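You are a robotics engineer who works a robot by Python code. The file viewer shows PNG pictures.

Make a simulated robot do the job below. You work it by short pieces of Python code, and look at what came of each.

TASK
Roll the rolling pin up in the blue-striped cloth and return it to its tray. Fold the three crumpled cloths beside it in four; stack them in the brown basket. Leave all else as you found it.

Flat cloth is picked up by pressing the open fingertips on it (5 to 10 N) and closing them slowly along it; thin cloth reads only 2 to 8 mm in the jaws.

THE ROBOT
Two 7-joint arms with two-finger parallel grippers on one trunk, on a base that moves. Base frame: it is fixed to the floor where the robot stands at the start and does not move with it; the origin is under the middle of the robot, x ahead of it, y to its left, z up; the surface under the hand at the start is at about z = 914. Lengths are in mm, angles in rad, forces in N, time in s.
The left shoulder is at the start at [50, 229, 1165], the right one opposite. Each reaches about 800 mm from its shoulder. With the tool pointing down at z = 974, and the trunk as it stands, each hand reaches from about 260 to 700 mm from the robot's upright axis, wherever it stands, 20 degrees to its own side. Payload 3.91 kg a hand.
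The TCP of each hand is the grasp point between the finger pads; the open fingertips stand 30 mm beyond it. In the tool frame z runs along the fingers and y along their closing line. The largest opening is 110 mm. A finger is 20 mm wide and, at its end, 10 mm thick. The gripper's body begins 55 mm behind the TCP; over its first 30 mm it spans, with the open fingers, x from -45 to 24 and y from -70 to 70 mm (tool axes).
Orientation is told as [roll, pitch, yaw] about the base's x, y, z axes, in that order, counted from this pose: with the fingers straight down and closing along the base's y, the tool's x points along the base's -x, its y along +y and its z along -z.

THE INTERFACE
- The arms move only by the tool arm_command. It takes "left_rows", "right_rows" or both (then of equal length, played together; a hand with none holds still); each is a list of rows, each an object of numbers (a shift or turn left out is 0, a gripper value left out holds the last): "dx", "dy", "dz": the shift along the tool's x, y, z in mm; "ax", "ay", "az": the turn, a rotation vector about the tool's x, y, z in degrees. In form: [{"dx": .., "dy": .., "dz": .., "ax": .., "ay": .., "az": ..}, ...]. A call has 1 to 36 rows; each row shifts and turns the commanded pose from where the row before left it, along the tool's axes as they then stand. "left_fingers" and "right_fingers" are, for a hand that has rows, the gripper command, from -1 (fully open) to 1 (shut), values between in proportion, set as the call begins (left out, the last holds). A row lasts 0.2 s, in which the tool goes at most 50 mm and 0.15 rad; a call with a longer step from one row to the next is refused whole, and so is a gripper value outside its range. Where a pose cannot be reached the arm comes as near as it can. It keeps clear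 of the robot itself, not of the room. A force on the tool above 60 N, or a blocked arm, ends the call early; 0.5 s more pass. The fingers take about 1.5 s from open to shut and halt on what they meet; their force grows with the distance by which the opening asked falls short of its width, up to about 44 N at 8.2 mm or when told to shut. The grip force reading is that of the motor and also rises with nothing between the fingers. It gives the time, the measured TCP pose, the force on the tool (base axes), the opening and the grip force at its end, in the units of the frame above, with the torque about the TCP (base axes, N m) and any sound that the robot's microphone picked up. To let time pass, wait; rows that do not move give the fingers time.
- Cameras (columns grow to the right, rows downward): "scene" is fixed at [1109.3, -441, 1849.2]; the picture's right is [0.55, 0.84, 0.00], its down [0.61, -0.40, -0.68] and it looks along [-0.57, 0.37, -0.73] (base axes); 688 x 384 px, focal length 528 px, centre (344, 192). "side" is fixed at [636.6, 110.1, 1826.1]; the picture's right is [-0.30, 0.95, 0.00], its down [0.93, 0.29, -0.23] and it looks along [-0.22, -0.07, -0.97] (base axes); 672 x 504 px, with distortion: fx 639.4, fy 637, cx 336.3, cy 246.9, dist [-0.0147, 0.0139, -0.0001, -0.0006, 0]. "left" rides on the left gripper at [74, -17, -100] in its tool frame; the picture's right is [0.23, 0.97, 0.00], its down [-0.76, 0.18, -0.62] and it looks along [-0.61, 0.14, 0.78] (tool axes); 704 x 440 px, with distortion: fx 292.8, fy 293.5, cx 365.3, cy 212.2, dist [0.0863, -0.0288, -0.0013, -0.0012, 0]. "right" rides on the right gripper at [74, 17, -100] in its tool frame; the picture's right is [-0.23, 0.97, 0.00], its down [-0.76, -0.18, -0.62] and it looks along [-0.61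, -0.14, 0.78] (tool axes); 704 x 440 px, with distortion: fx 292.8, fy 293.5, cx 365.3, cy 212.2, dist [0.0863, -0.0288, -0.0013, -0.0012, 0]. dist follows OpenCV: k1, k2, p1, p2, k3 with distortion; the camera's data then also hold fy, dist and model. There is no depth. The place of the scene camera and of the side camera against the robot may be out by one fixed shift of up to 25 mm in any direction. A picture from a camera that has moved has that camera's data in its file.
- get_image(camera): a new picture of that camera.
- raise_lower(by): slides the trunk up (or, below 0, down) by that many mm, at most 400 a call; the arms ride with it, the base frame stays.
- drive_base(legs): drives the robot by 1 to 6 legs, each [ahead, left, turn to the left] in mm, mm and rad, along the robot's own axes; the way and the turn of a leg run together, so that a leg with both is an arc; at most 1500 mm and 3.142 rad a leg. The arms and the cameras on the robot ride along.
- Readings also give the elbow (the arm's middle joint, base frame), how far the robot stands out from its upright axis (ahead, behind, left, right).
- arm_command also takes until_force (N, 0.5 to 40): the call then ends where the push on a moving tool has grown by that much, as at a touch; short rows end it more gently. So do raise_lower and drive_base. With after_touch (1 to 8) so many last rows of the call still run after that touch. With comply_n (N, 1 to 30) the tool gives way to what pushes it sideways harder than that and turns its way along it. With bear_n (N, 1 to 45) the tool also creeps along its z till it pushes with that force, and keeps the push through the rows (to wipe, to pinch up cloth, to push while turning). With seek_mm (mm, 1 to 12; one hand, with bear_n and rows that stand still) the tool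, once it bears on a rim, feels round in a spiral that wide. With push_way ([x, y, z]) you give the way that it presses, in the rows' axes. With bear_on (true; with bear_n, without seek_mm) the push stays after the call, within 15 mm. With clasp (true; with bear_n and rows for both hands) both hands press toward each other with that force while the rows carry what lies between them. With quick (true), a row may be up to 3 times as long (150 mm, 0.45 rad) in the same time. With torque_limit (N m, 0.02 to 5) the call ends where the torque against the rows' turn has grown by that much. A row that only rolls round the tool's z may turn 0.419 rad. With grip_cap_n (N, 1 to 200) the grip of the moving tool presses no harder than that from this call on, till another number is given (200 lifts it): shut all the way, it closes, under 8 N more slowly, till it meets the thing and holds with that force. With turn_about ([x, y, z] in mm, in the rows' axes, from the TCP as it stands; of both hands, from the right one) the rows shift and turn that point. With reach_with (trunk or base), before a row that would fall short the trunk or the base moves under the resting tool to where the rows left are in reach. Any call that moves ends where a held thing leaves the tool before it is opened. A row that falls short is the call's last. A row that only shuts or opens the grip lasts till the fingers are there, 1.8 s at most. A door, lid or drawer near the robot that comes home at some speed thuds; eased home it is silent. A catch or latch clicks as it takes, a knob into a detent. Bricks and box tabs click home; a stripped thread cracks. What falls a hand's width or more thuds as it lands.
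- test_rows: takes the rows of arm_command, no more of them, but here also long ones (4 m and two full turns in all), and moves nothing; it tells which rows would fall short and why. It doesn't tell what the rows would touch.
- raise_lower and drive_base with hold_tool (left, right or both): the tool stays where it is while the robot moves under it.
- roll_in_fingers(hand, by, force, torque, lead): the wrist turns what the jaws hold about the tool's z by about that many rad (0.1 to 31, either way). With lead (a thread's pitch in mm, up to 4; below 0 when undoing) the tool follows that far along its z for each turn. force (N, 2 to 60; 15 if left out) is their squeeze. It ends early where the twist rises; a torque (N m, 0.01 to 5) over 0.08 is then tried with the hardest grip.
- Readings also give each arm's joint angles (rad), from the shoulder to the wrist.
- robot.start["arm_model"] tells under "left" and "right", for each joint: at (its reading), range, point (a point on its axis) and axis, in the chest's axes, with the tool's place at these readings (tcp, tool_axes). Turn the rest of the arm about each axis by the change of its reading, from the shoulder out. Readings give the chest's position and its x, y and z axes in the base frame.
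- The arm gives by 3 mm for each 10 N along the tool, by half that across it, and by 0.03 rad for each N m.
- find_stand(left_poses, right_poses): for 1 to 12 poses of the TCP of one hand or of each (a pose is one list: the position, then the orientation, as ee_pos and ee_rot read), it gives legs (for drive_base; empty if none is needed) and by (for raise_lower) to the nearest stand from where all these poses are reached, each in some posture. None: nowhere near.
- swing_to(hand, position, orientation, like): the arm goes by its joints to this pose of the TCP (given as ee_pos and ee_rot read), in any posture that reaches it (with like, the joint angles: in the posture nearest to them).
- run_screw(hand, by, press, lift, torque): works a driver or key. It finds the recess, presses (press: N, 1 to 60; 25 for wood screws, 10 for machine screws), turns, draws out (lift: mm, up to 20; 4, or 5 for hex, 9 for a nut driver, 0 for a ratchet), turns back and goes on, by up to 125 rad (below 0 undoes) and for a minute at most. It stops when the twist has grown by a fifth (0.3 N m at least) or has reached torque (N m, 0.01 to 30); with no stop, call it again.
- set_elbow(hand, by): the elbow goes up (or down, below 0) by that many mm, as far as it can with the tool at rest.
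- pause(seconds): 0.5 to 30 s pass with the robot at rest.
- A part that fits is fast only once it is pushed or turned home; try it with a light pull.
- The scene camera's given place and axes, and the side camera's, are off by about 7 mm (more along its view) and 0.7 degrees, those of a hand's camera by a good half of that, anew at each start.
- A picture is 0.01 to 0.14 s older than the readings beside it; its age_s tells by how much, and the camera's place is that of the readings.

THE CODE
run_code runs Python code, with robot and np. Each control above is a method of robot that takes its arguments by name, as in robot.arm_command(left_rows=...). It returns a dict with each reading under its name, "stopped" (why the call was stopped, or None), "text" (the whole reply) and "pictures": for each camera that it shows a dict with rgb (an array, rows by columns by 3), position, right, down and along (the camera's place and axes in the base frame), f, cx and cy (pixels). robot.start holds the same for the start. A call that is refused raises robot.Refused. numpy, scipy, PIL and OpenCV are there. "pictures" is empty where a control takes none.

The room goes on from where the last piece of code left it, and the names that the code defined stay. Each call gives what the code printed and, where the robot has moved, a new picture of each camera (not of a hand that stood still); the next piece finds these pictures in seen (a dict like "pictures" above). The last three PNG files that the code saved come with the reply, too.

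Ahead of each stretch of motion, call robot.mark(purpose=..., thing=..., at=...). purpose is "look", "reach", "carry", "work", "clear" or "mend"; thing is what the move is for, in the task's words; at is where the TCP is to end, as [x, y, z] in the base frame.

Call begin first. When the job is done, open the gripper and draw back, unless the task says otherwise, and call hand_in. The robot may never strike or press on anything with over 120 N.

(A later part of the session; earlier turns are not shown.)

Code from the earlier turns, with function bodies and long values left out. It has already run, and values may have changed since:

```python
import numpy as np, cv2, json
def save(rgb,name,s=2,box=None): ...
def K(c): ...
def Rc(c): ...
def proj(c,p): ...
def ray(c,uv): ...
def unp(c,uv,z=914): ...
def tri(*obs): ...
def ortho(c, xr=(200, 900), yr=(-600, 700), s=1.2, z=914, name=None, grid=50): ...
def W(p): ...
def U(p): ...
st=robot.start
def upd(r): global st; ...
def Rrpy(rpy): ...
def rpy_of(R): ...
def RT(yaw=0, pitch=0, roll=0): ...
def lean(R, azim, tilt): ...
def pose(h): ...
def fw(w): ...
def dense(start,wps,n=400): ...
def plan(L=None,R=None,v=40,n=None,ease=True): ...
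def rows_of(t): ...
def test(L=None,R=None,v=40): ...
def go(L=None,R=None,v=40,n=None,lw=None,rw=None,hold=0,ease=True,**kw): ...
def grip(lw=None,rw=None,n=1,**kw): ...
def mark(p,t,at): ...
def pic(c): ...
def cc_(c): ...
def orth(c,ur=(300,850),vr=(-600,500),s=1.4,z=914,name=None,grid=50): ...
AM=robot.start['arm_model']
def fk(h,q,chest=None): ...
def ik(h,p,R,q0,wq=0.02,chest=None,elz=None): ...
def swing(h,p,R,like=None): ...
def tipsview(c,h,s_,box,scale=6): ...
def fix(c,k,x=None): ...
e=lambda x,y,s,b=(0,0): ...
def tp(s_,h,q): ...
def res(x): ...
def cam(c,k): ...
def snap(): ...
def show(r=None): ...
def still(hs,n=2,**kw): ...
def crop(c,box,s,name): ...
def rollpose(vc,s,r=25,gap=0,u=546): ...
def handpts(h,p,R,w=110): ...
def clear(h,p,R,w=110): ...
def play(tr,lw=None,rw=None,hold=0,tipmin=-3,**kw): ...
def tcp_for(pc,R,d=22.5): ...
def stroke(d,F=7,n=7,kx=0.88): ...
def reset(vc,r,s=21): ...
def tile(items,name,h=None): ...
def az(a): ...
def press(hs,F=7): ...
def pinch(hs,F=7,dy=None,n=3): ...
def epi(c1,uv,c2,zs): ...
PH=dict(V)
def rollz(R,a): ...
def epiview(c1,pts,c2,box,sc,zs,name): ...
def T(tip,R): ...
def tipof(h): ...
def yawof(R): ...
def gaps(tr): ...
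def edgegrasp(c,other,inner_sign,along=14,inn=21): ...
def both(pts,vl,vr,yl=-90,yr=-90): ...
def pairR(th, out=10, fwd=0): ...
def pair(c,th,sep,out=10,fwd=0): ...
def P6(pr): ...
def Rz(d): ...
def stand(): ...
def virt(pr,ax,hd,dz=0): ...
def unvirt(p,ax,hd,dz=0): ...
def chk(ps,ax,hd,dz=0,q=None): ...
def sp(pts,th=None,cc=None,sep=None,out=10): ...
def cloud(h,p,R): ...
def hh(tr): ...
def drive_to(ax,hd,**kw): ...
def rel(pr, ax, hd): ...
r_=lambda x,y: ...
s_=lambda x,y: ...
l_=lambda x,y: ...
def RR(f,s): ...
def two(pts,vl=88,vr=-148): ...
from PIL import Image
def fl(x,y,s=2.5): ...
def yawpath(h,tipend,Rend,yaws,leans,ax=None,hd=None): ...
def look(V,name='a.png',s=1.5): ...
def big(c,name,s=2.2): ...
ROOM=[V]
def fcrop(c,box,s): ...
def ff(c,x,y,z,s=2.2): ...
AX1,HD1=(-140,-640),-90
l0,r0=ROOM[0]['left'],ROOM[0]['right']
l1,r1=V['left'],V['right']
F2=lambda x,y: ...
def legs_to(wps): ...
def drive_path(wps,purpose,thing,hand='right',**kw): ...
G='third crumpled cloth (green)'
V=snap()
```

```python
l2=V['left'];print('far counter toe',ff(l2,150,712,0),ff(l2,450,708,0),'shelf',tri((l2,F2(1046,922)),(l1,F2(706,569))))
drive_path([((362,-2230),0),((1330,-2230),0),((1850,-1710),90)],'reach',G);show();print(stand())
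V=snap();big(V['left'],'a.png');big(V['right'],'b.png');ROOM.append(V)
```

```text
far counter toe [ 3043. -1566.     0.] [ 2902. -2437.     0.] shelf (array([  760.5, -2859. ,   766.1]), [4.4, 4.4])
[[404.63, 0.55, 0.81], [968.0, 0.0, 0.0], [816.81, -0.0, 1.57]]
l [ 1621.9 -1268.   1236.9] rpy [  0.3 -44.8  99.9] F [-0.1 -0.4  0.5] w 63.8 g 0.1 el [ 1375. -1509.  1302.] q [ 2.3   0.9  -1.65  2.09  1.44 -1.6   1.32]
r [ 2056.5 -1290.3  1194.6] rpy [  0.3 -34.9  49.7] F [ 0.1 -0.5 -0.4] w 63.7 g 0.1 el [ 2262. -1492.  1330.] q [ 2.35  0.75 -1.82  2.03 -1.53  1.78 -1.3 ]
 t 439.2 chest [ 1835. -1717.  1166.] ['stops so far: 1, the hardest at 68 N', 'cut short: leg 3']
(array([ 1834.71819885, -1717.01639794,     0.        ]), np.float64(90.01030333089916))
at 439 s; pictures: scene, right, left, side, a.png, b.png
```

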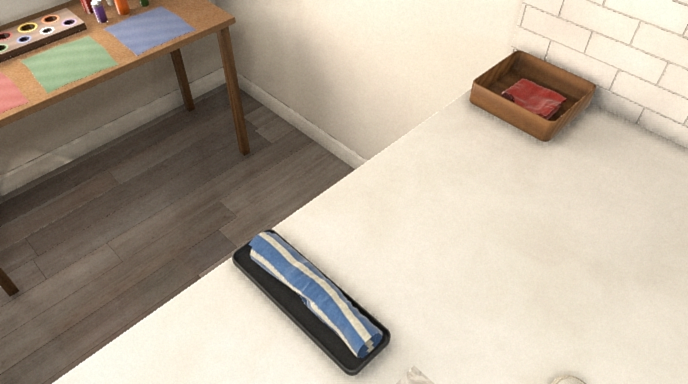

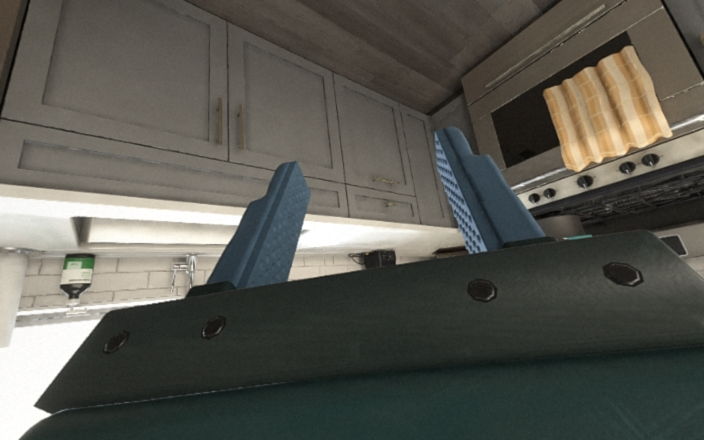

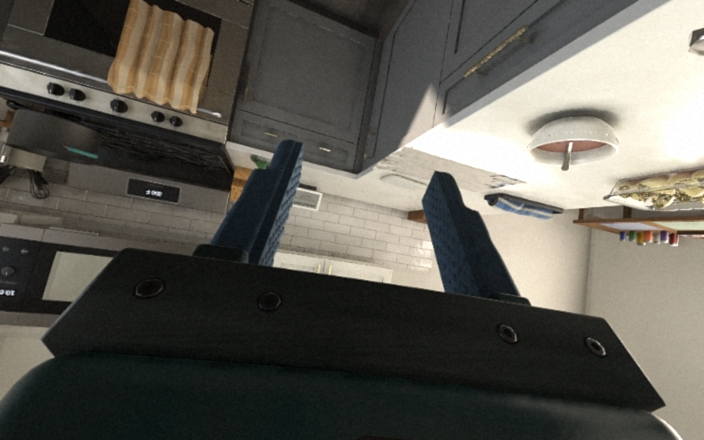

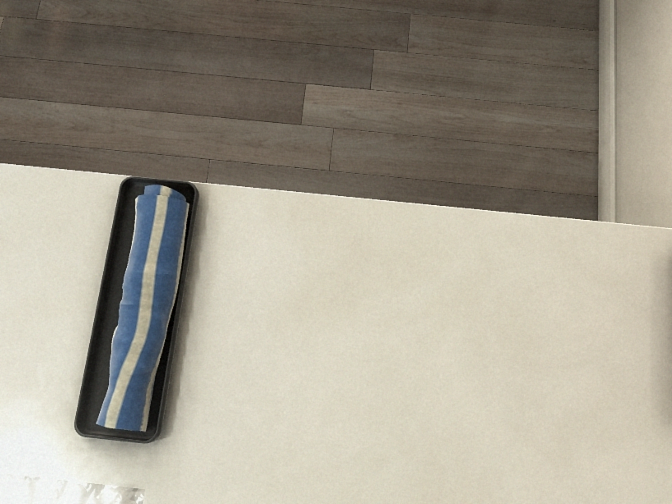

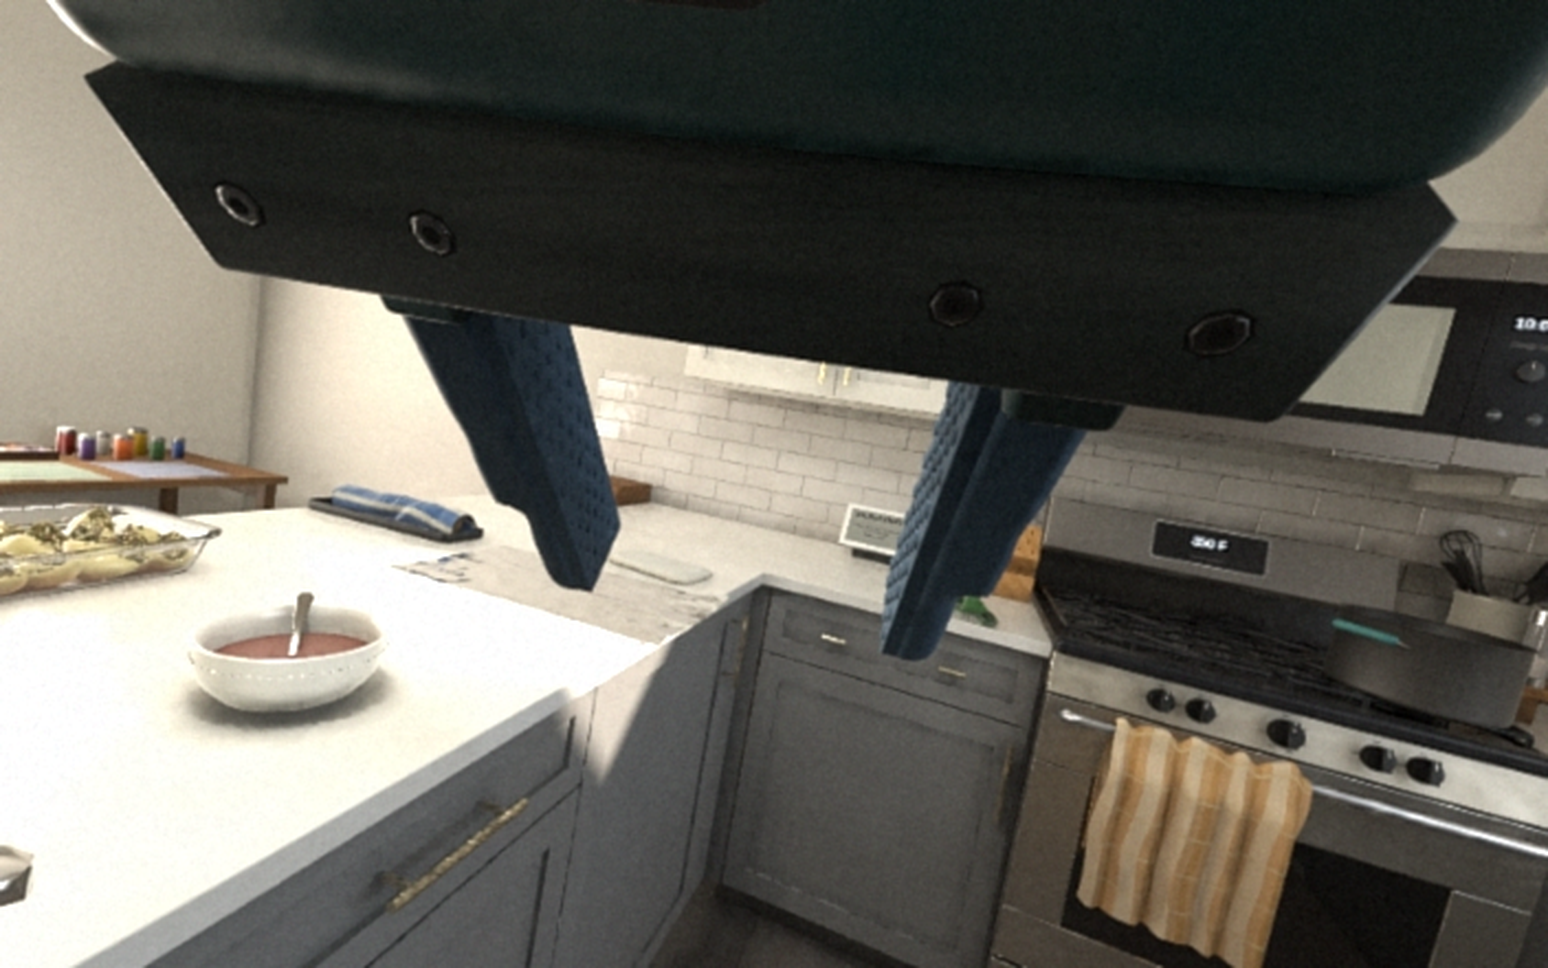

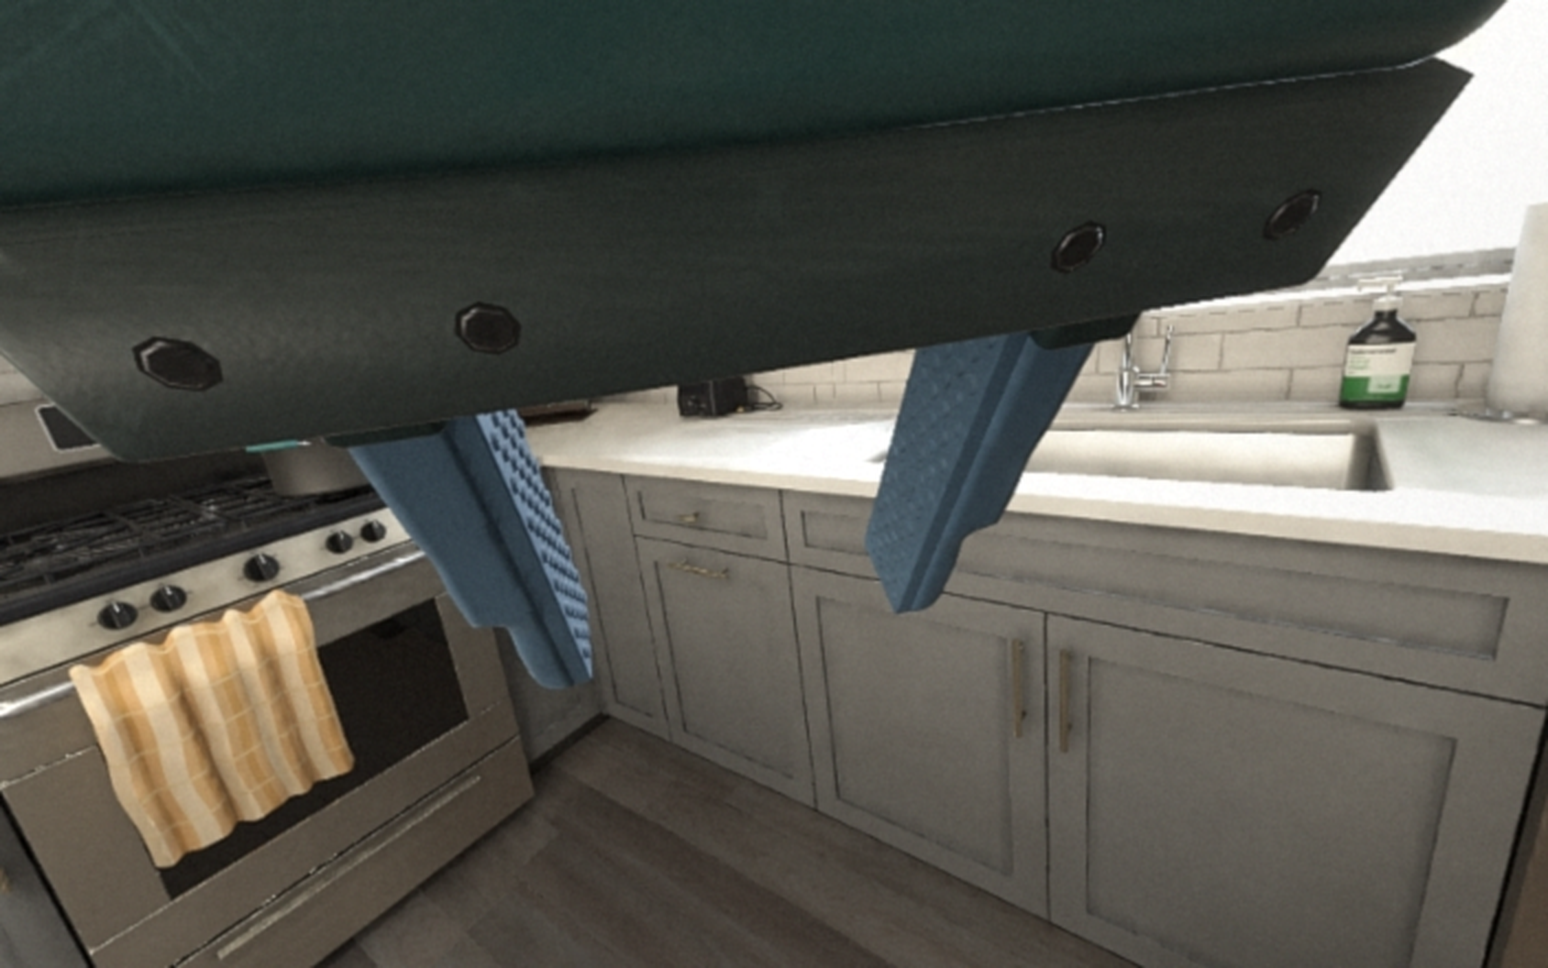

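```python
l3=V['left'];print('inner',ff(l3,762,574,914),'stove corner',ff(l3,1052,645,914),'green',ff(l3,995,626,914),'handle',tri((l3,F2(1066,716)),(PH['left'],fl(245,870))))
print('upper cab',ff(l3,688,376,1370),ff(l3,935,418,1370),'block',ff(l3,1025,602,914),'tablet',ff(l3,860,560,914))
GAX,GHD=(1660,-310),90
drive_path([(GAX,GHD)],'reach',G);show();print(stand())
if st['stopped'] is None:
    Rw=[T((1735,135,1120),lean(RT(62),62,8))]
    mark('reach',G,Rw[-1][0]);go(R=Rw,rw=50);show()
V=snap();big(V['left'],'a.png');big(V['right'],'b.png');ROOM.append(V)
ortho(V['right'],(1500,2000),(0,480),2.0,914.5,'c.png');
```

```text
inner [1271.    0.  914.] stove corner [1869.   -2.  914.] green [1768.   39.  914.] handle (array([1919.7,   -1.8,  792.8]), [8.0, 8.0])
upper cab [ 672.  747. 1370.] [1500. 1278. 1370.] block [1848.  362.  914.] tablet [1426.  430.  914.]
[[1407.03, 174.59, -0.0]]
l [1441.7  117.4 1236.8] rpy [  0.3 -44.7  99.9] F [-0.2 -0.3  0.4] w 63.8 g 0.0 el [1195. -125. 1302.] q [ 2.3   0.9  -1.65  2.09  1.44 -1.6   1.32]
r [1875.7   95.3 1194.5] rpy [  0.3 -34.9  49.8] F [ 0.3 -0.1 -0.2] w 63.7 g 0.0 el [2081. -107. 1330.] q [ 2.35  0.75 -1.82  2.03 -1.53  1.78 -1.3 ]
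 t 446.2 chest [1655. -332. 1166.] ['stops so far: 1, the hardest at 68 N']
(array([1654.70428881, -331.58583592,    0.        ]), np.float64(90.05075503137728))
l [1441.6  117.6 1236.7] rpy [  0.3 -44.7  99.9] F [-0.2 -0.2  0.4] w 63.8 g 0.0 el [1195. -124. 1303.] q [ 2.29  0.9  -1.65  2.09  1.44 -1.6   1.32]
r [1732.6  131.7 1149.7] rpy [-0.2 -8.1 62. ] F [ 0.2 -0.1 -0.1] w 51.7 g 0.1 el [1987.  -26. 1308.] q [ 2.09  0.4  -1.7   1.59 -1.24  1.66 -1.5 ]
 t 448.1 chest [1655. -331. 1166.] ['stops so far: 1, the hardest at 68 N']
at 448 s; pictures: scene, right, left, side, a.png, b.png, c.png
```

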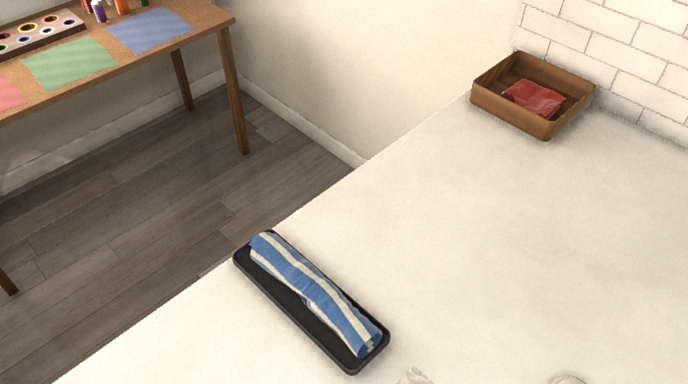

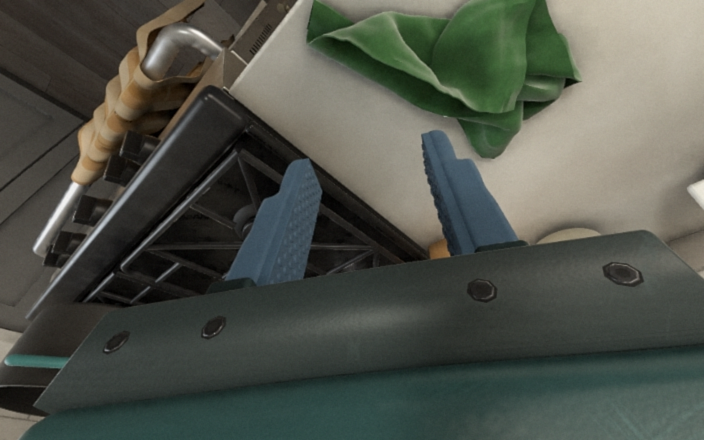

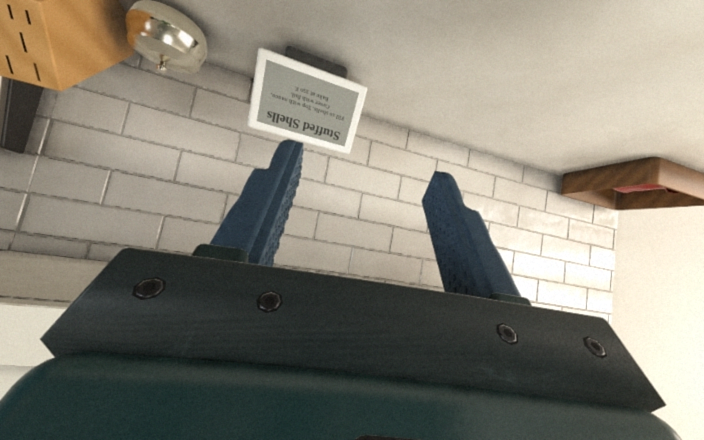

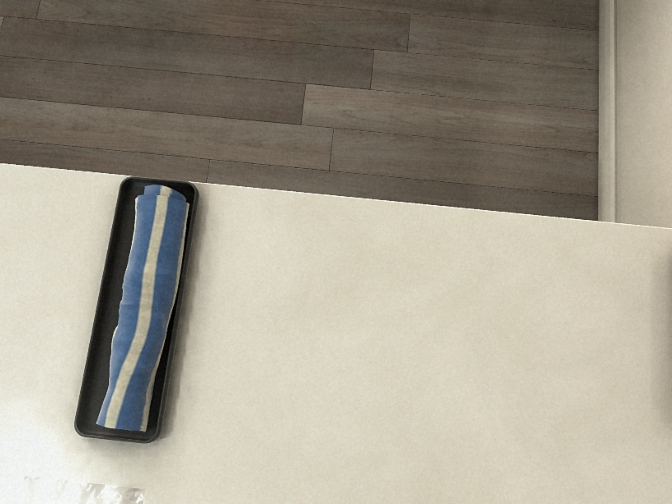

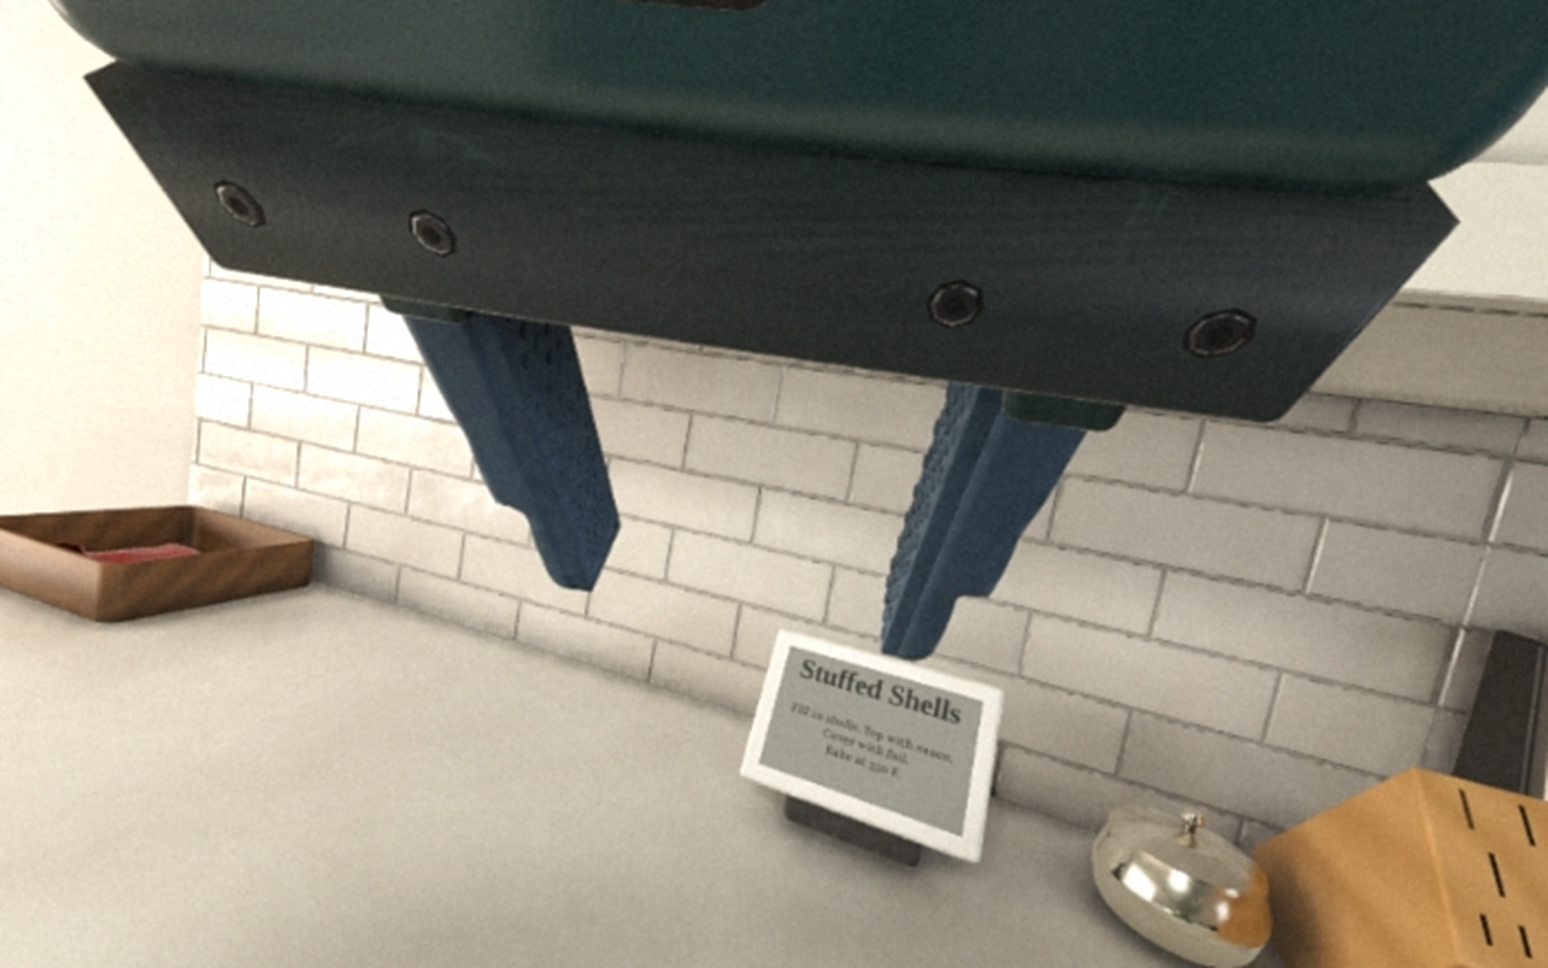

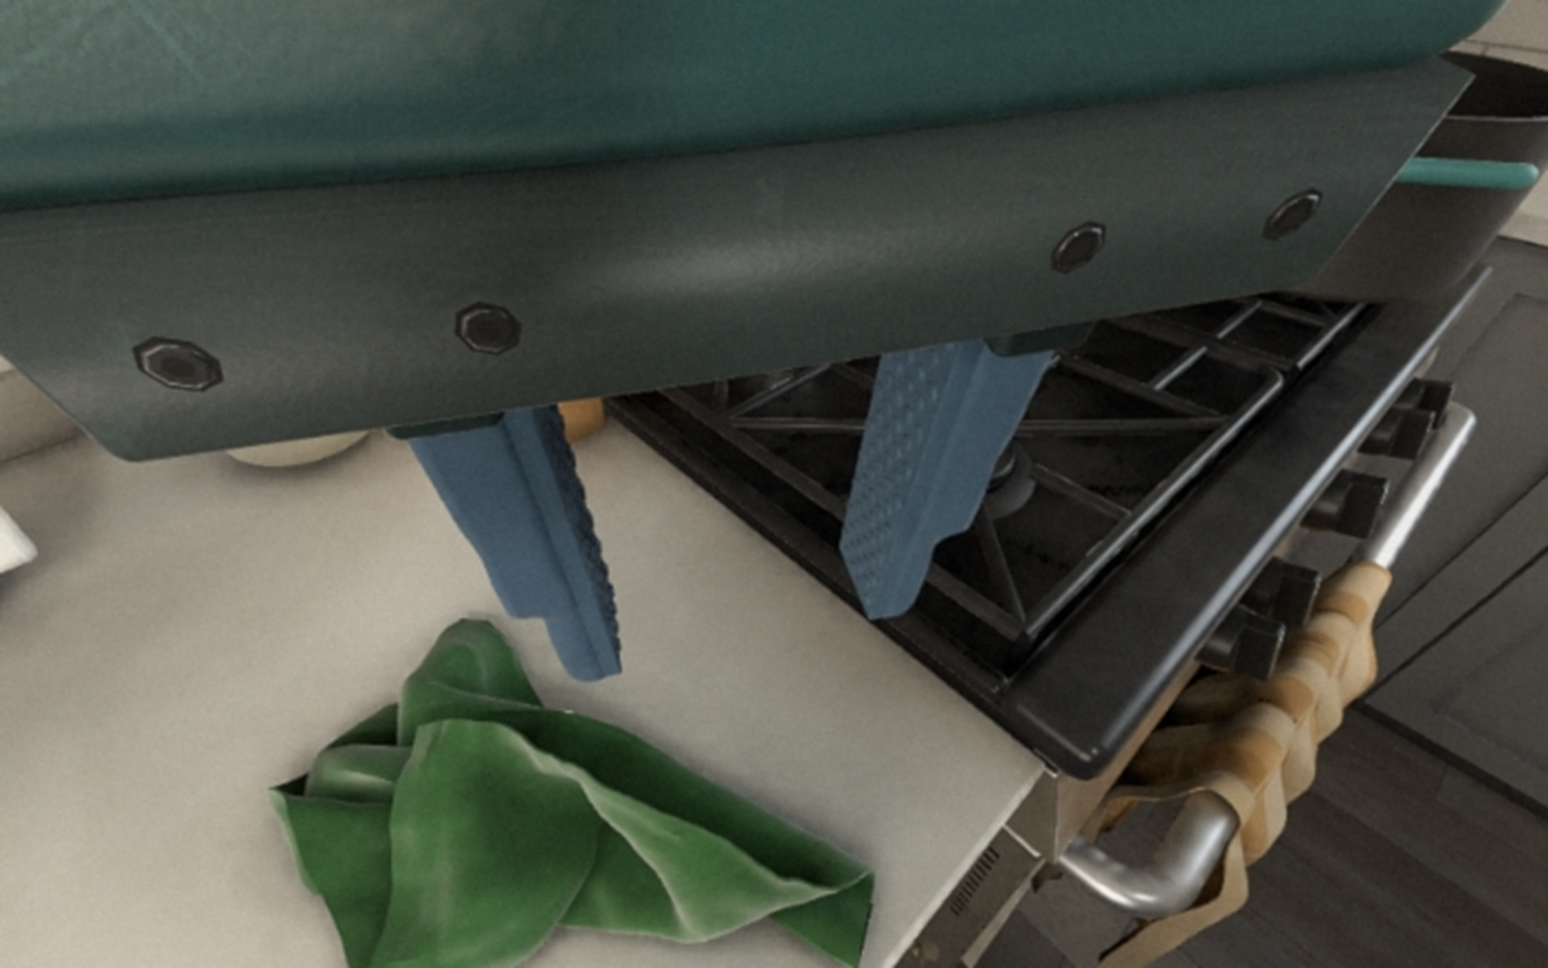

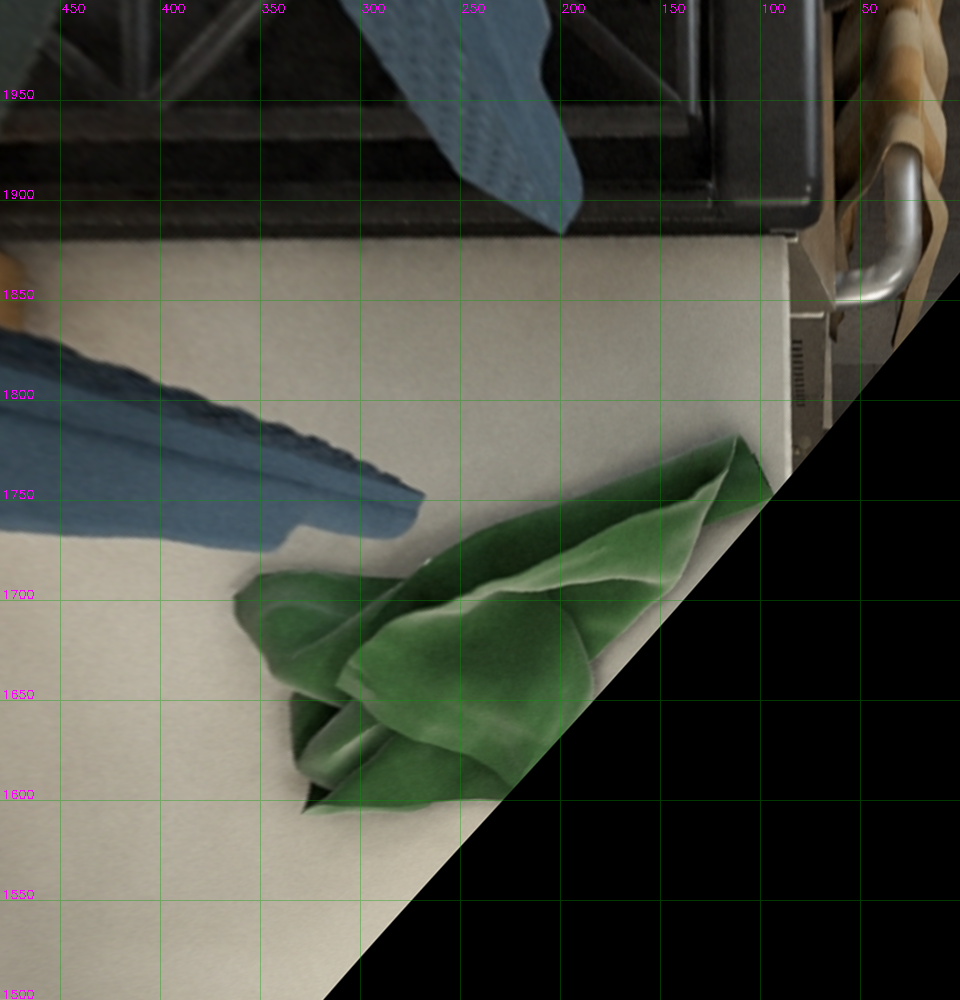

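```python
GV0=V
im=Image.fromarray(V['right']['rgb']).crop((280,0,610,175)).resize((1650,875),Image.BICUBIC)
a=np.array(im).astype(float);a=255*(a/255)**0.7
Image.fromarray(a.astype(np.uint8)).save('a.png');print(V['right']['position'].round())
b=np.array(fcrop(PH['left'],(0,310,90,365),16)).astype(float);Image.fromarray((255*(b/255)**0.7).astype(np.uint8)).save('b.png')
```

```text
[1682.   69. 1233.]
at 448 s; pictures: a.png, b.png
```

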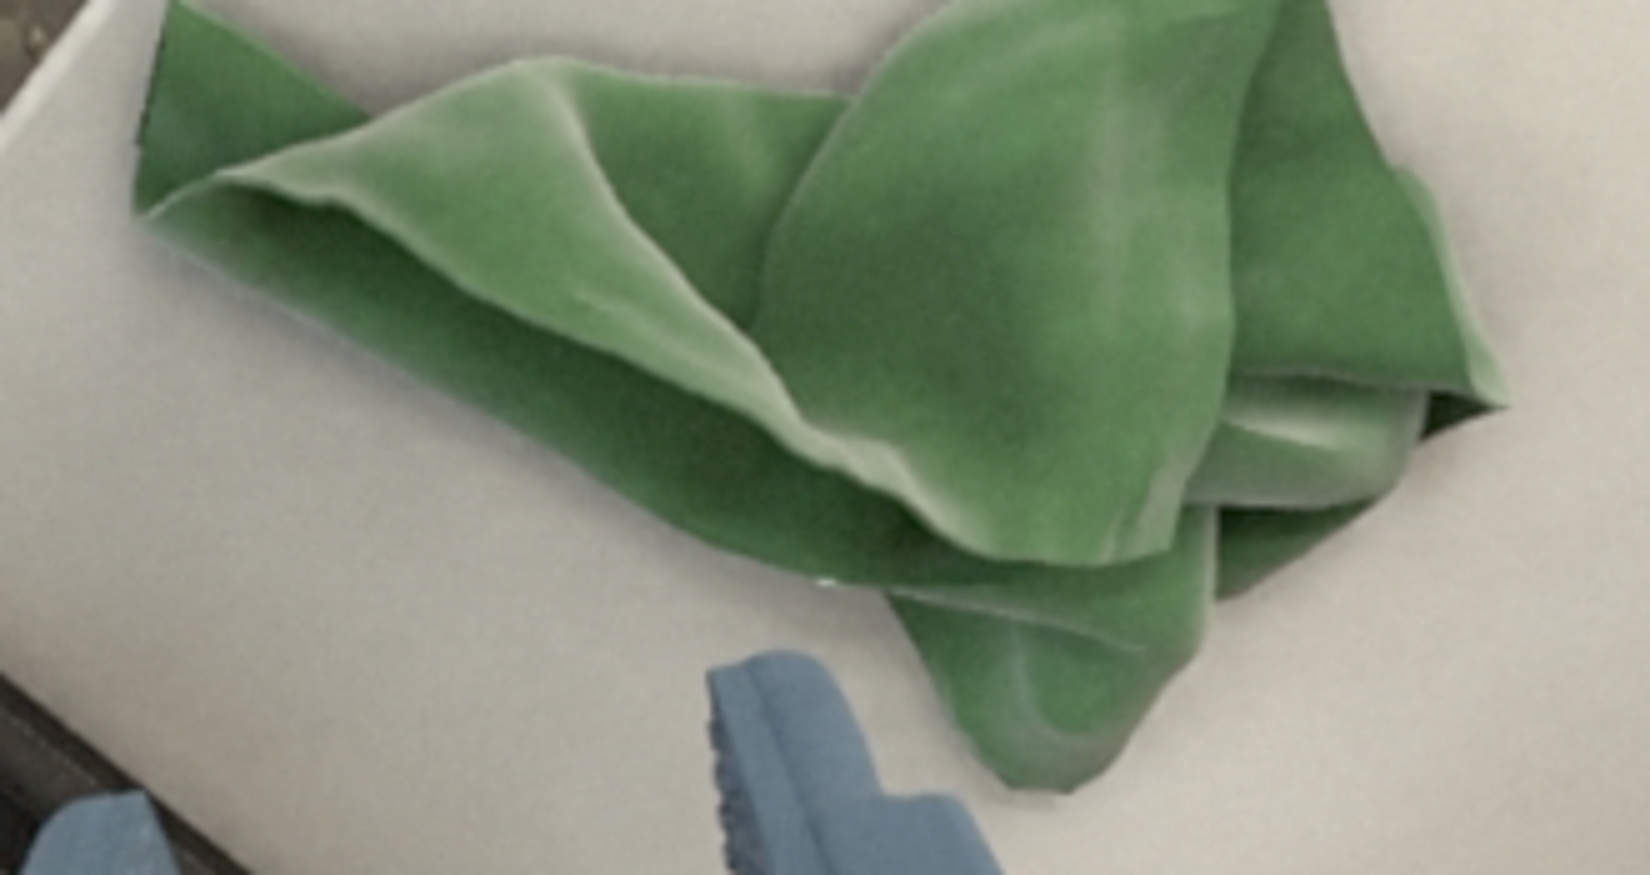

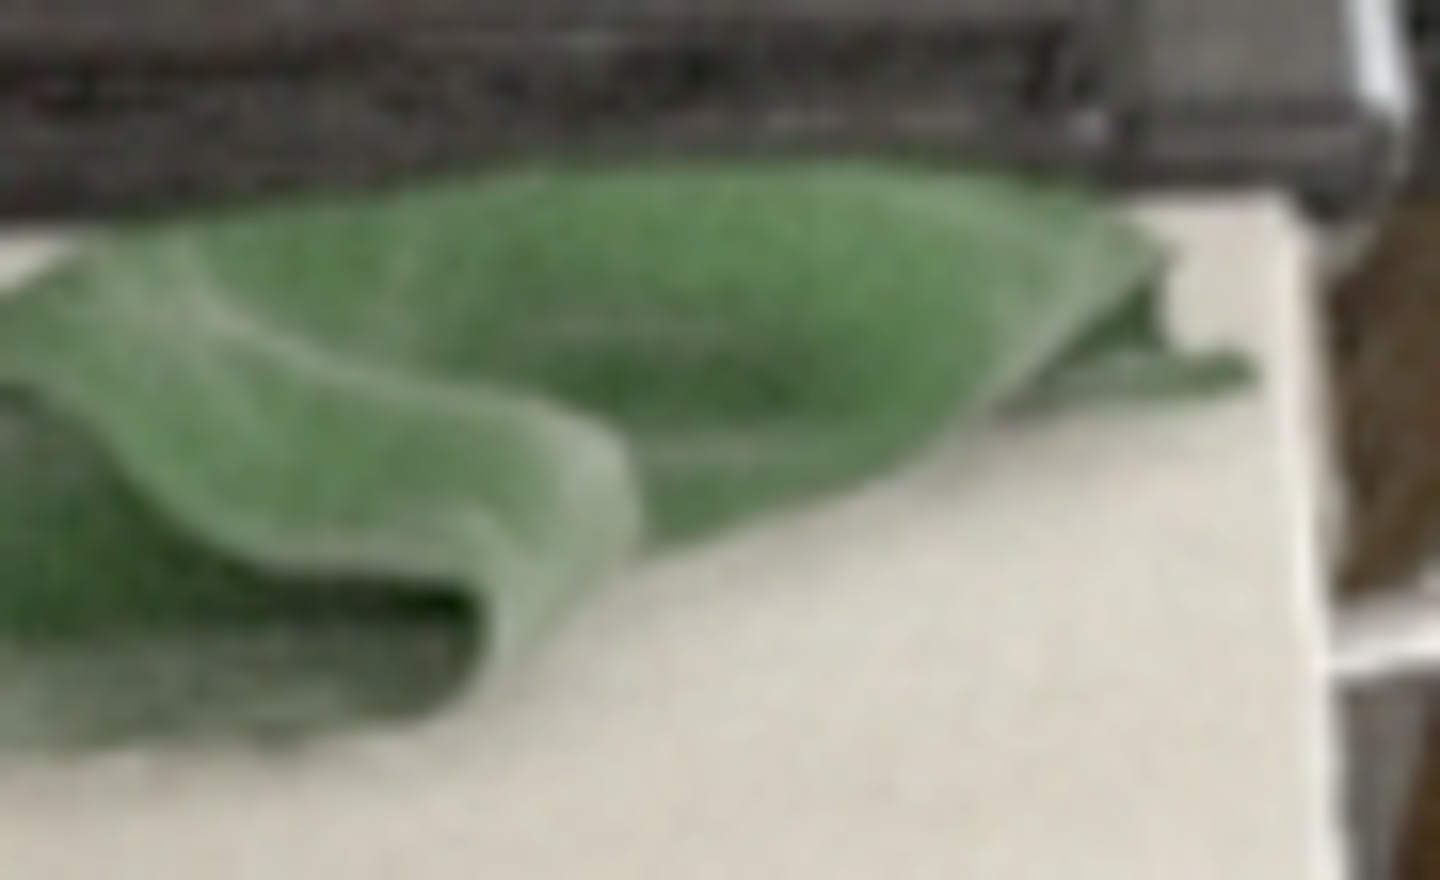

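```python
print(AM['right']['range'])
Rw=[T((1750,100,1045),lean(RT(116),116,9))]
print(ik('right',*Rw[0],st['right_joint angles']))
print(ik('right',*T((1757,104,915),RT(118)),st['right_joint angles']))
r=test(R=Rw)
if r.get('every row is in reach') is not None or 'every row' in r['text']:
    mark('reach',G,Rw[-1][0]);go(R=Rw,rw=32);show()
V=snap();GV1=V
def gam(im,g=0.7): return Image.fromarray((255*(np.array(im).astype(float)/255)**g).astype(np.uint8))
gam(fcrop(V['right'],(100,150,604,440),3)).save('a.png')
gam(ortho(V['right'],(1520,1850),(40,400),2.8,914.5)).save('c.png');
```

```text
[[-1.15192, 2.96706], [-0.40143, 2.56563], [-2.56563, 2.56563], [0.03491, 2.51327], [-2.86234, 2.86234], [-2.00713, 2.00713], [-3.00197, 3.00197]]
(array([ 1.93,  0.62, -1.68,  1.92, -1.38,  1.46, -2.3 ]), 0.0, 0.0, array([2048.,  -33., 1256.]))
(array([ 1.73,  0.54, -1.87,  1.82, -1.49,  1.33, -2.39]), 0.0, 0.0, array([2027.,   -8., 1204.]))
every row is in reach
l [1441.3  117.7 1236.6] rpy [  0.3 -44.7 100. ] F [-0.2 -0.2  0.3] w 63.8 g 0.0 el [1195. -124. 1302.] q [ 2.3   0.9  -1.65  2.09  1.44 -1.6   1.32]
r [1752.1   95.4 1074.3] rpy [  0.   -9.2 115.8] F [ 0.1 -0.2 -0.3] w 31.7 g 0.1 el [2048.  -32. 1252.] q [ 1.91  0.62 -1.66  1.93 -1.39  1.48 -2.29]
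 t 450.6 chest [1654. -331. 1166.] ['stops so far: 1, the hardest at 68 N']
at 451 s; pictures: scene, right, side, a.png, c.png
```

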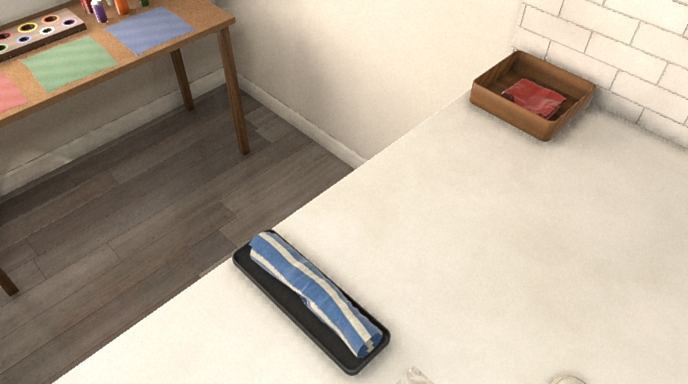

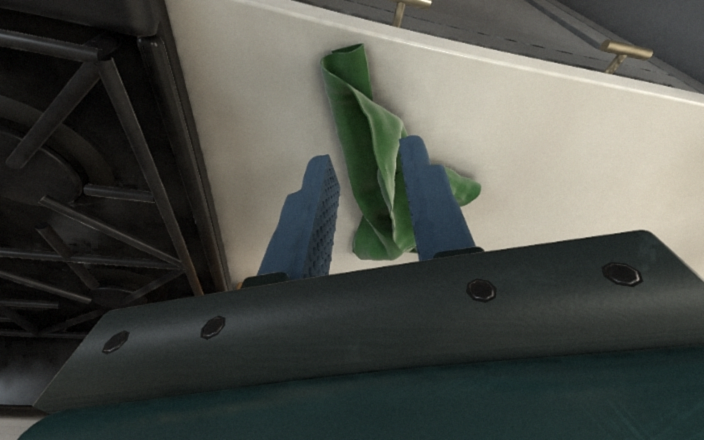

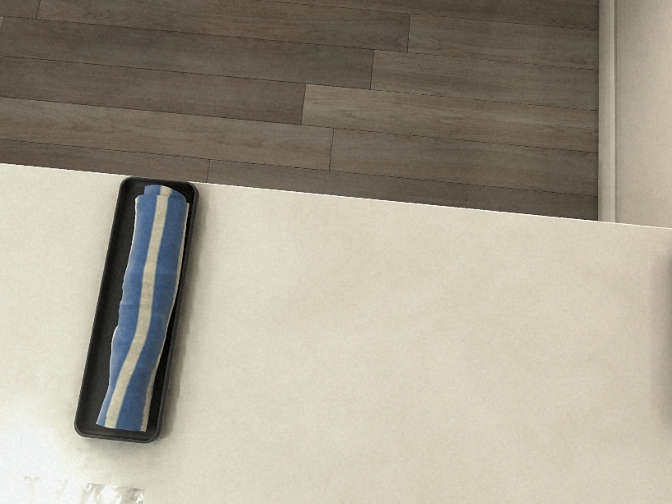

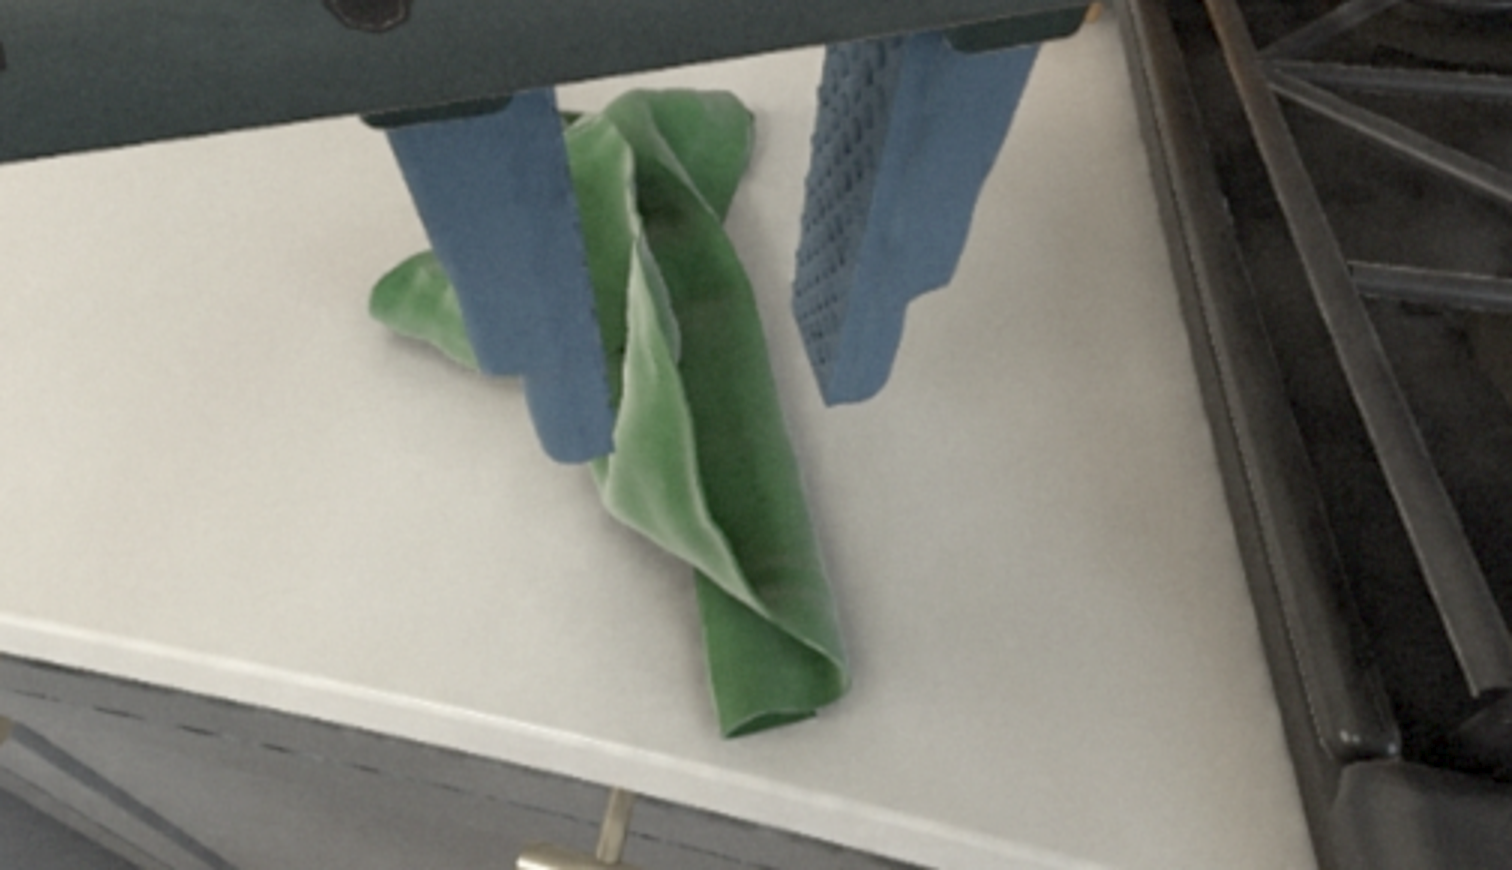

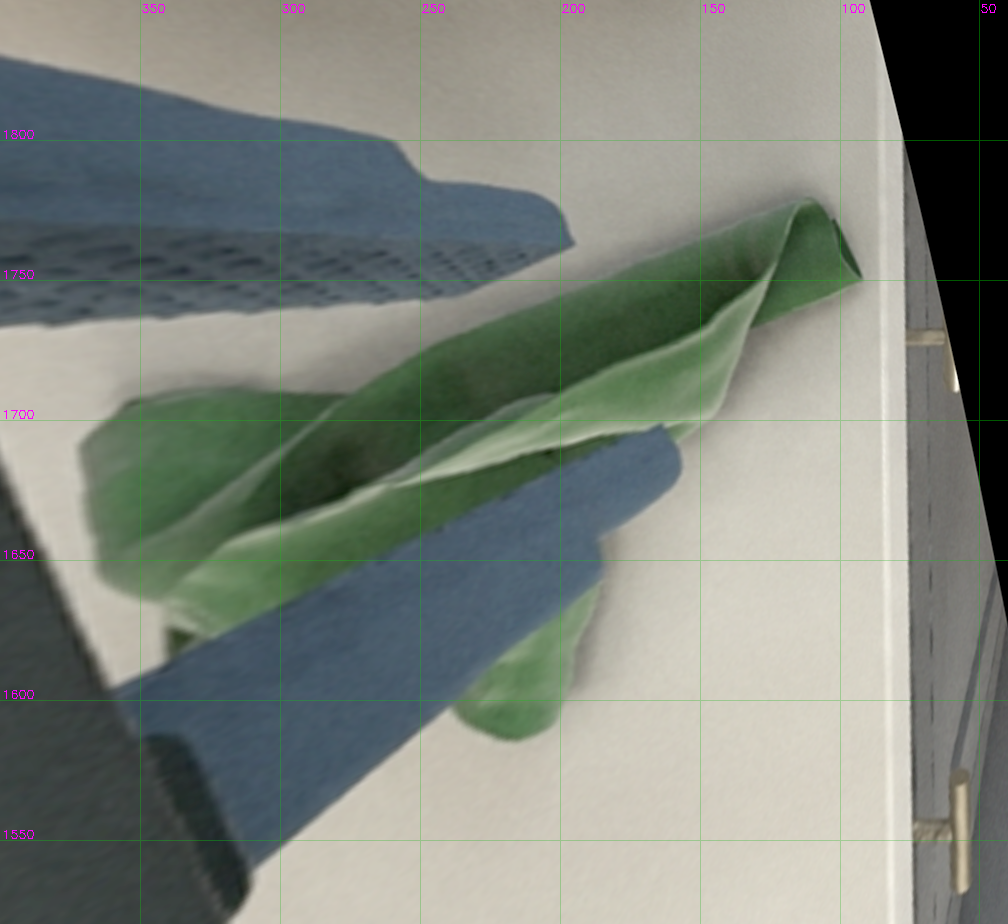

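```python
c0,c1=GV0['right'],GV1['right']
def f1(x,y): return (703-(x/3-.5+100),439-(y/3-.5+150))
def f0(x,y): return e(x,y,5,(280,0))
print('tipA',tri((c0,f0(172,-3)),(c1,f1(725,738))),unp(c1,[f1(725,738),f1(817,714)],915).round(1))
print('curl',tri((c0,f0(143,220)),(c1,f1(842,668))))
print('ridge start',tri((c0,f0(225,175)),(c1,f1(762,610))))
print('edge bend',tri((c0,f0(535,62)),(c1,f1(612,510))))
print('B',tri((c0,f0(1170,550)),(c1,f1(595,115))))
gam(fcrop(c1,(310,330,400,410),12)).save('a.png')
```

```text
tipA (array([1751.2,   92.6,  915.6]), [0.7, 0.7]) [[1750.7   92.2  915. ]
 [1772.   102.4  915. ]]
curl (array([1777.2,  109.9,  927.8]), [0.7, 0.7])
ridge start (array([1756.7,  112.5,  942.8]), [0.7, 0.7])
edge bend (array([1708. ,  138.9,  926.2]), [0.7, 0.7])
B (array([1661. ,  275. ,  963.6]), [0.3, 0.3])
at 451 s; pictures: a.png
```

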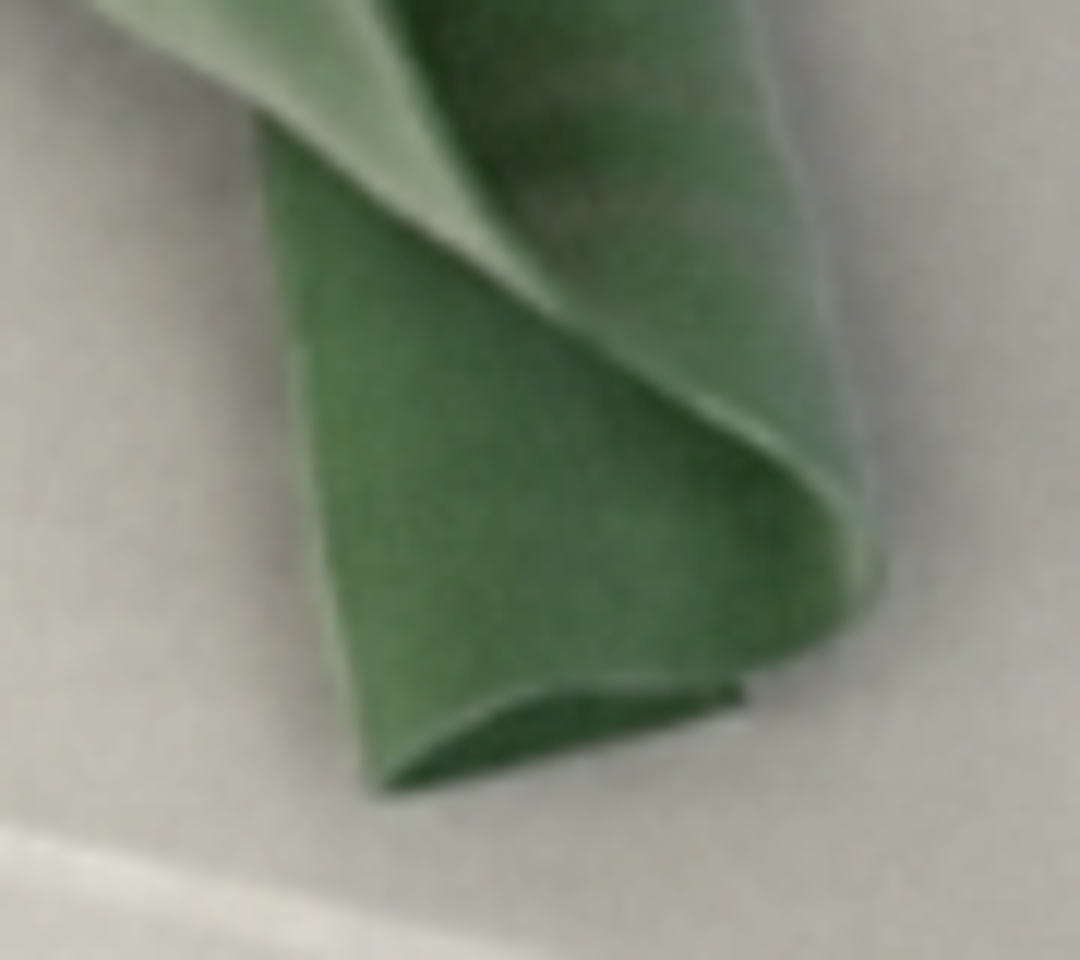

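```python
Rg=RT(116)
Rw=[T((1762,87,965),lean(Rg,116,3)),T((1761,90,932),Rg),T((1754,105,926),Rg),T((1754,105,920),Rg)]
mark('reach',G,Rw[-1][0]);go(R=Rw,v=22,rw=28,hold=1);show()
V=snap();gam(fcrop(V['right'],(200,180,504,400),4)).save('a.png')
```

```text
l [1441.4  117.7 1236.7] rpy [  0.3 -44.7  99.9] F [-0.1 -0.2  0.4] w 63.8 g 0.1 el [1195. -124. 1303.] q [ 2.29  0.9  -1.65  2.09  1.44 -1.6   1.32]
r [1753.7  105.1  950.3] rpy [  0.1   0.3 116.3] F [ 0.1 -0.2 -0.1] w 27.7 g 0.1 el [2027.   -7. 1196.] q [ 1.7   0.54 -1.8   1.8  -1.5   1.38 -2.36]
 t 452.8 chest [1655. -331. 1167.] ['stops so far: 1, the hardest at 68 N']
at 453 s; pictures: scene, right, side, a.png
```

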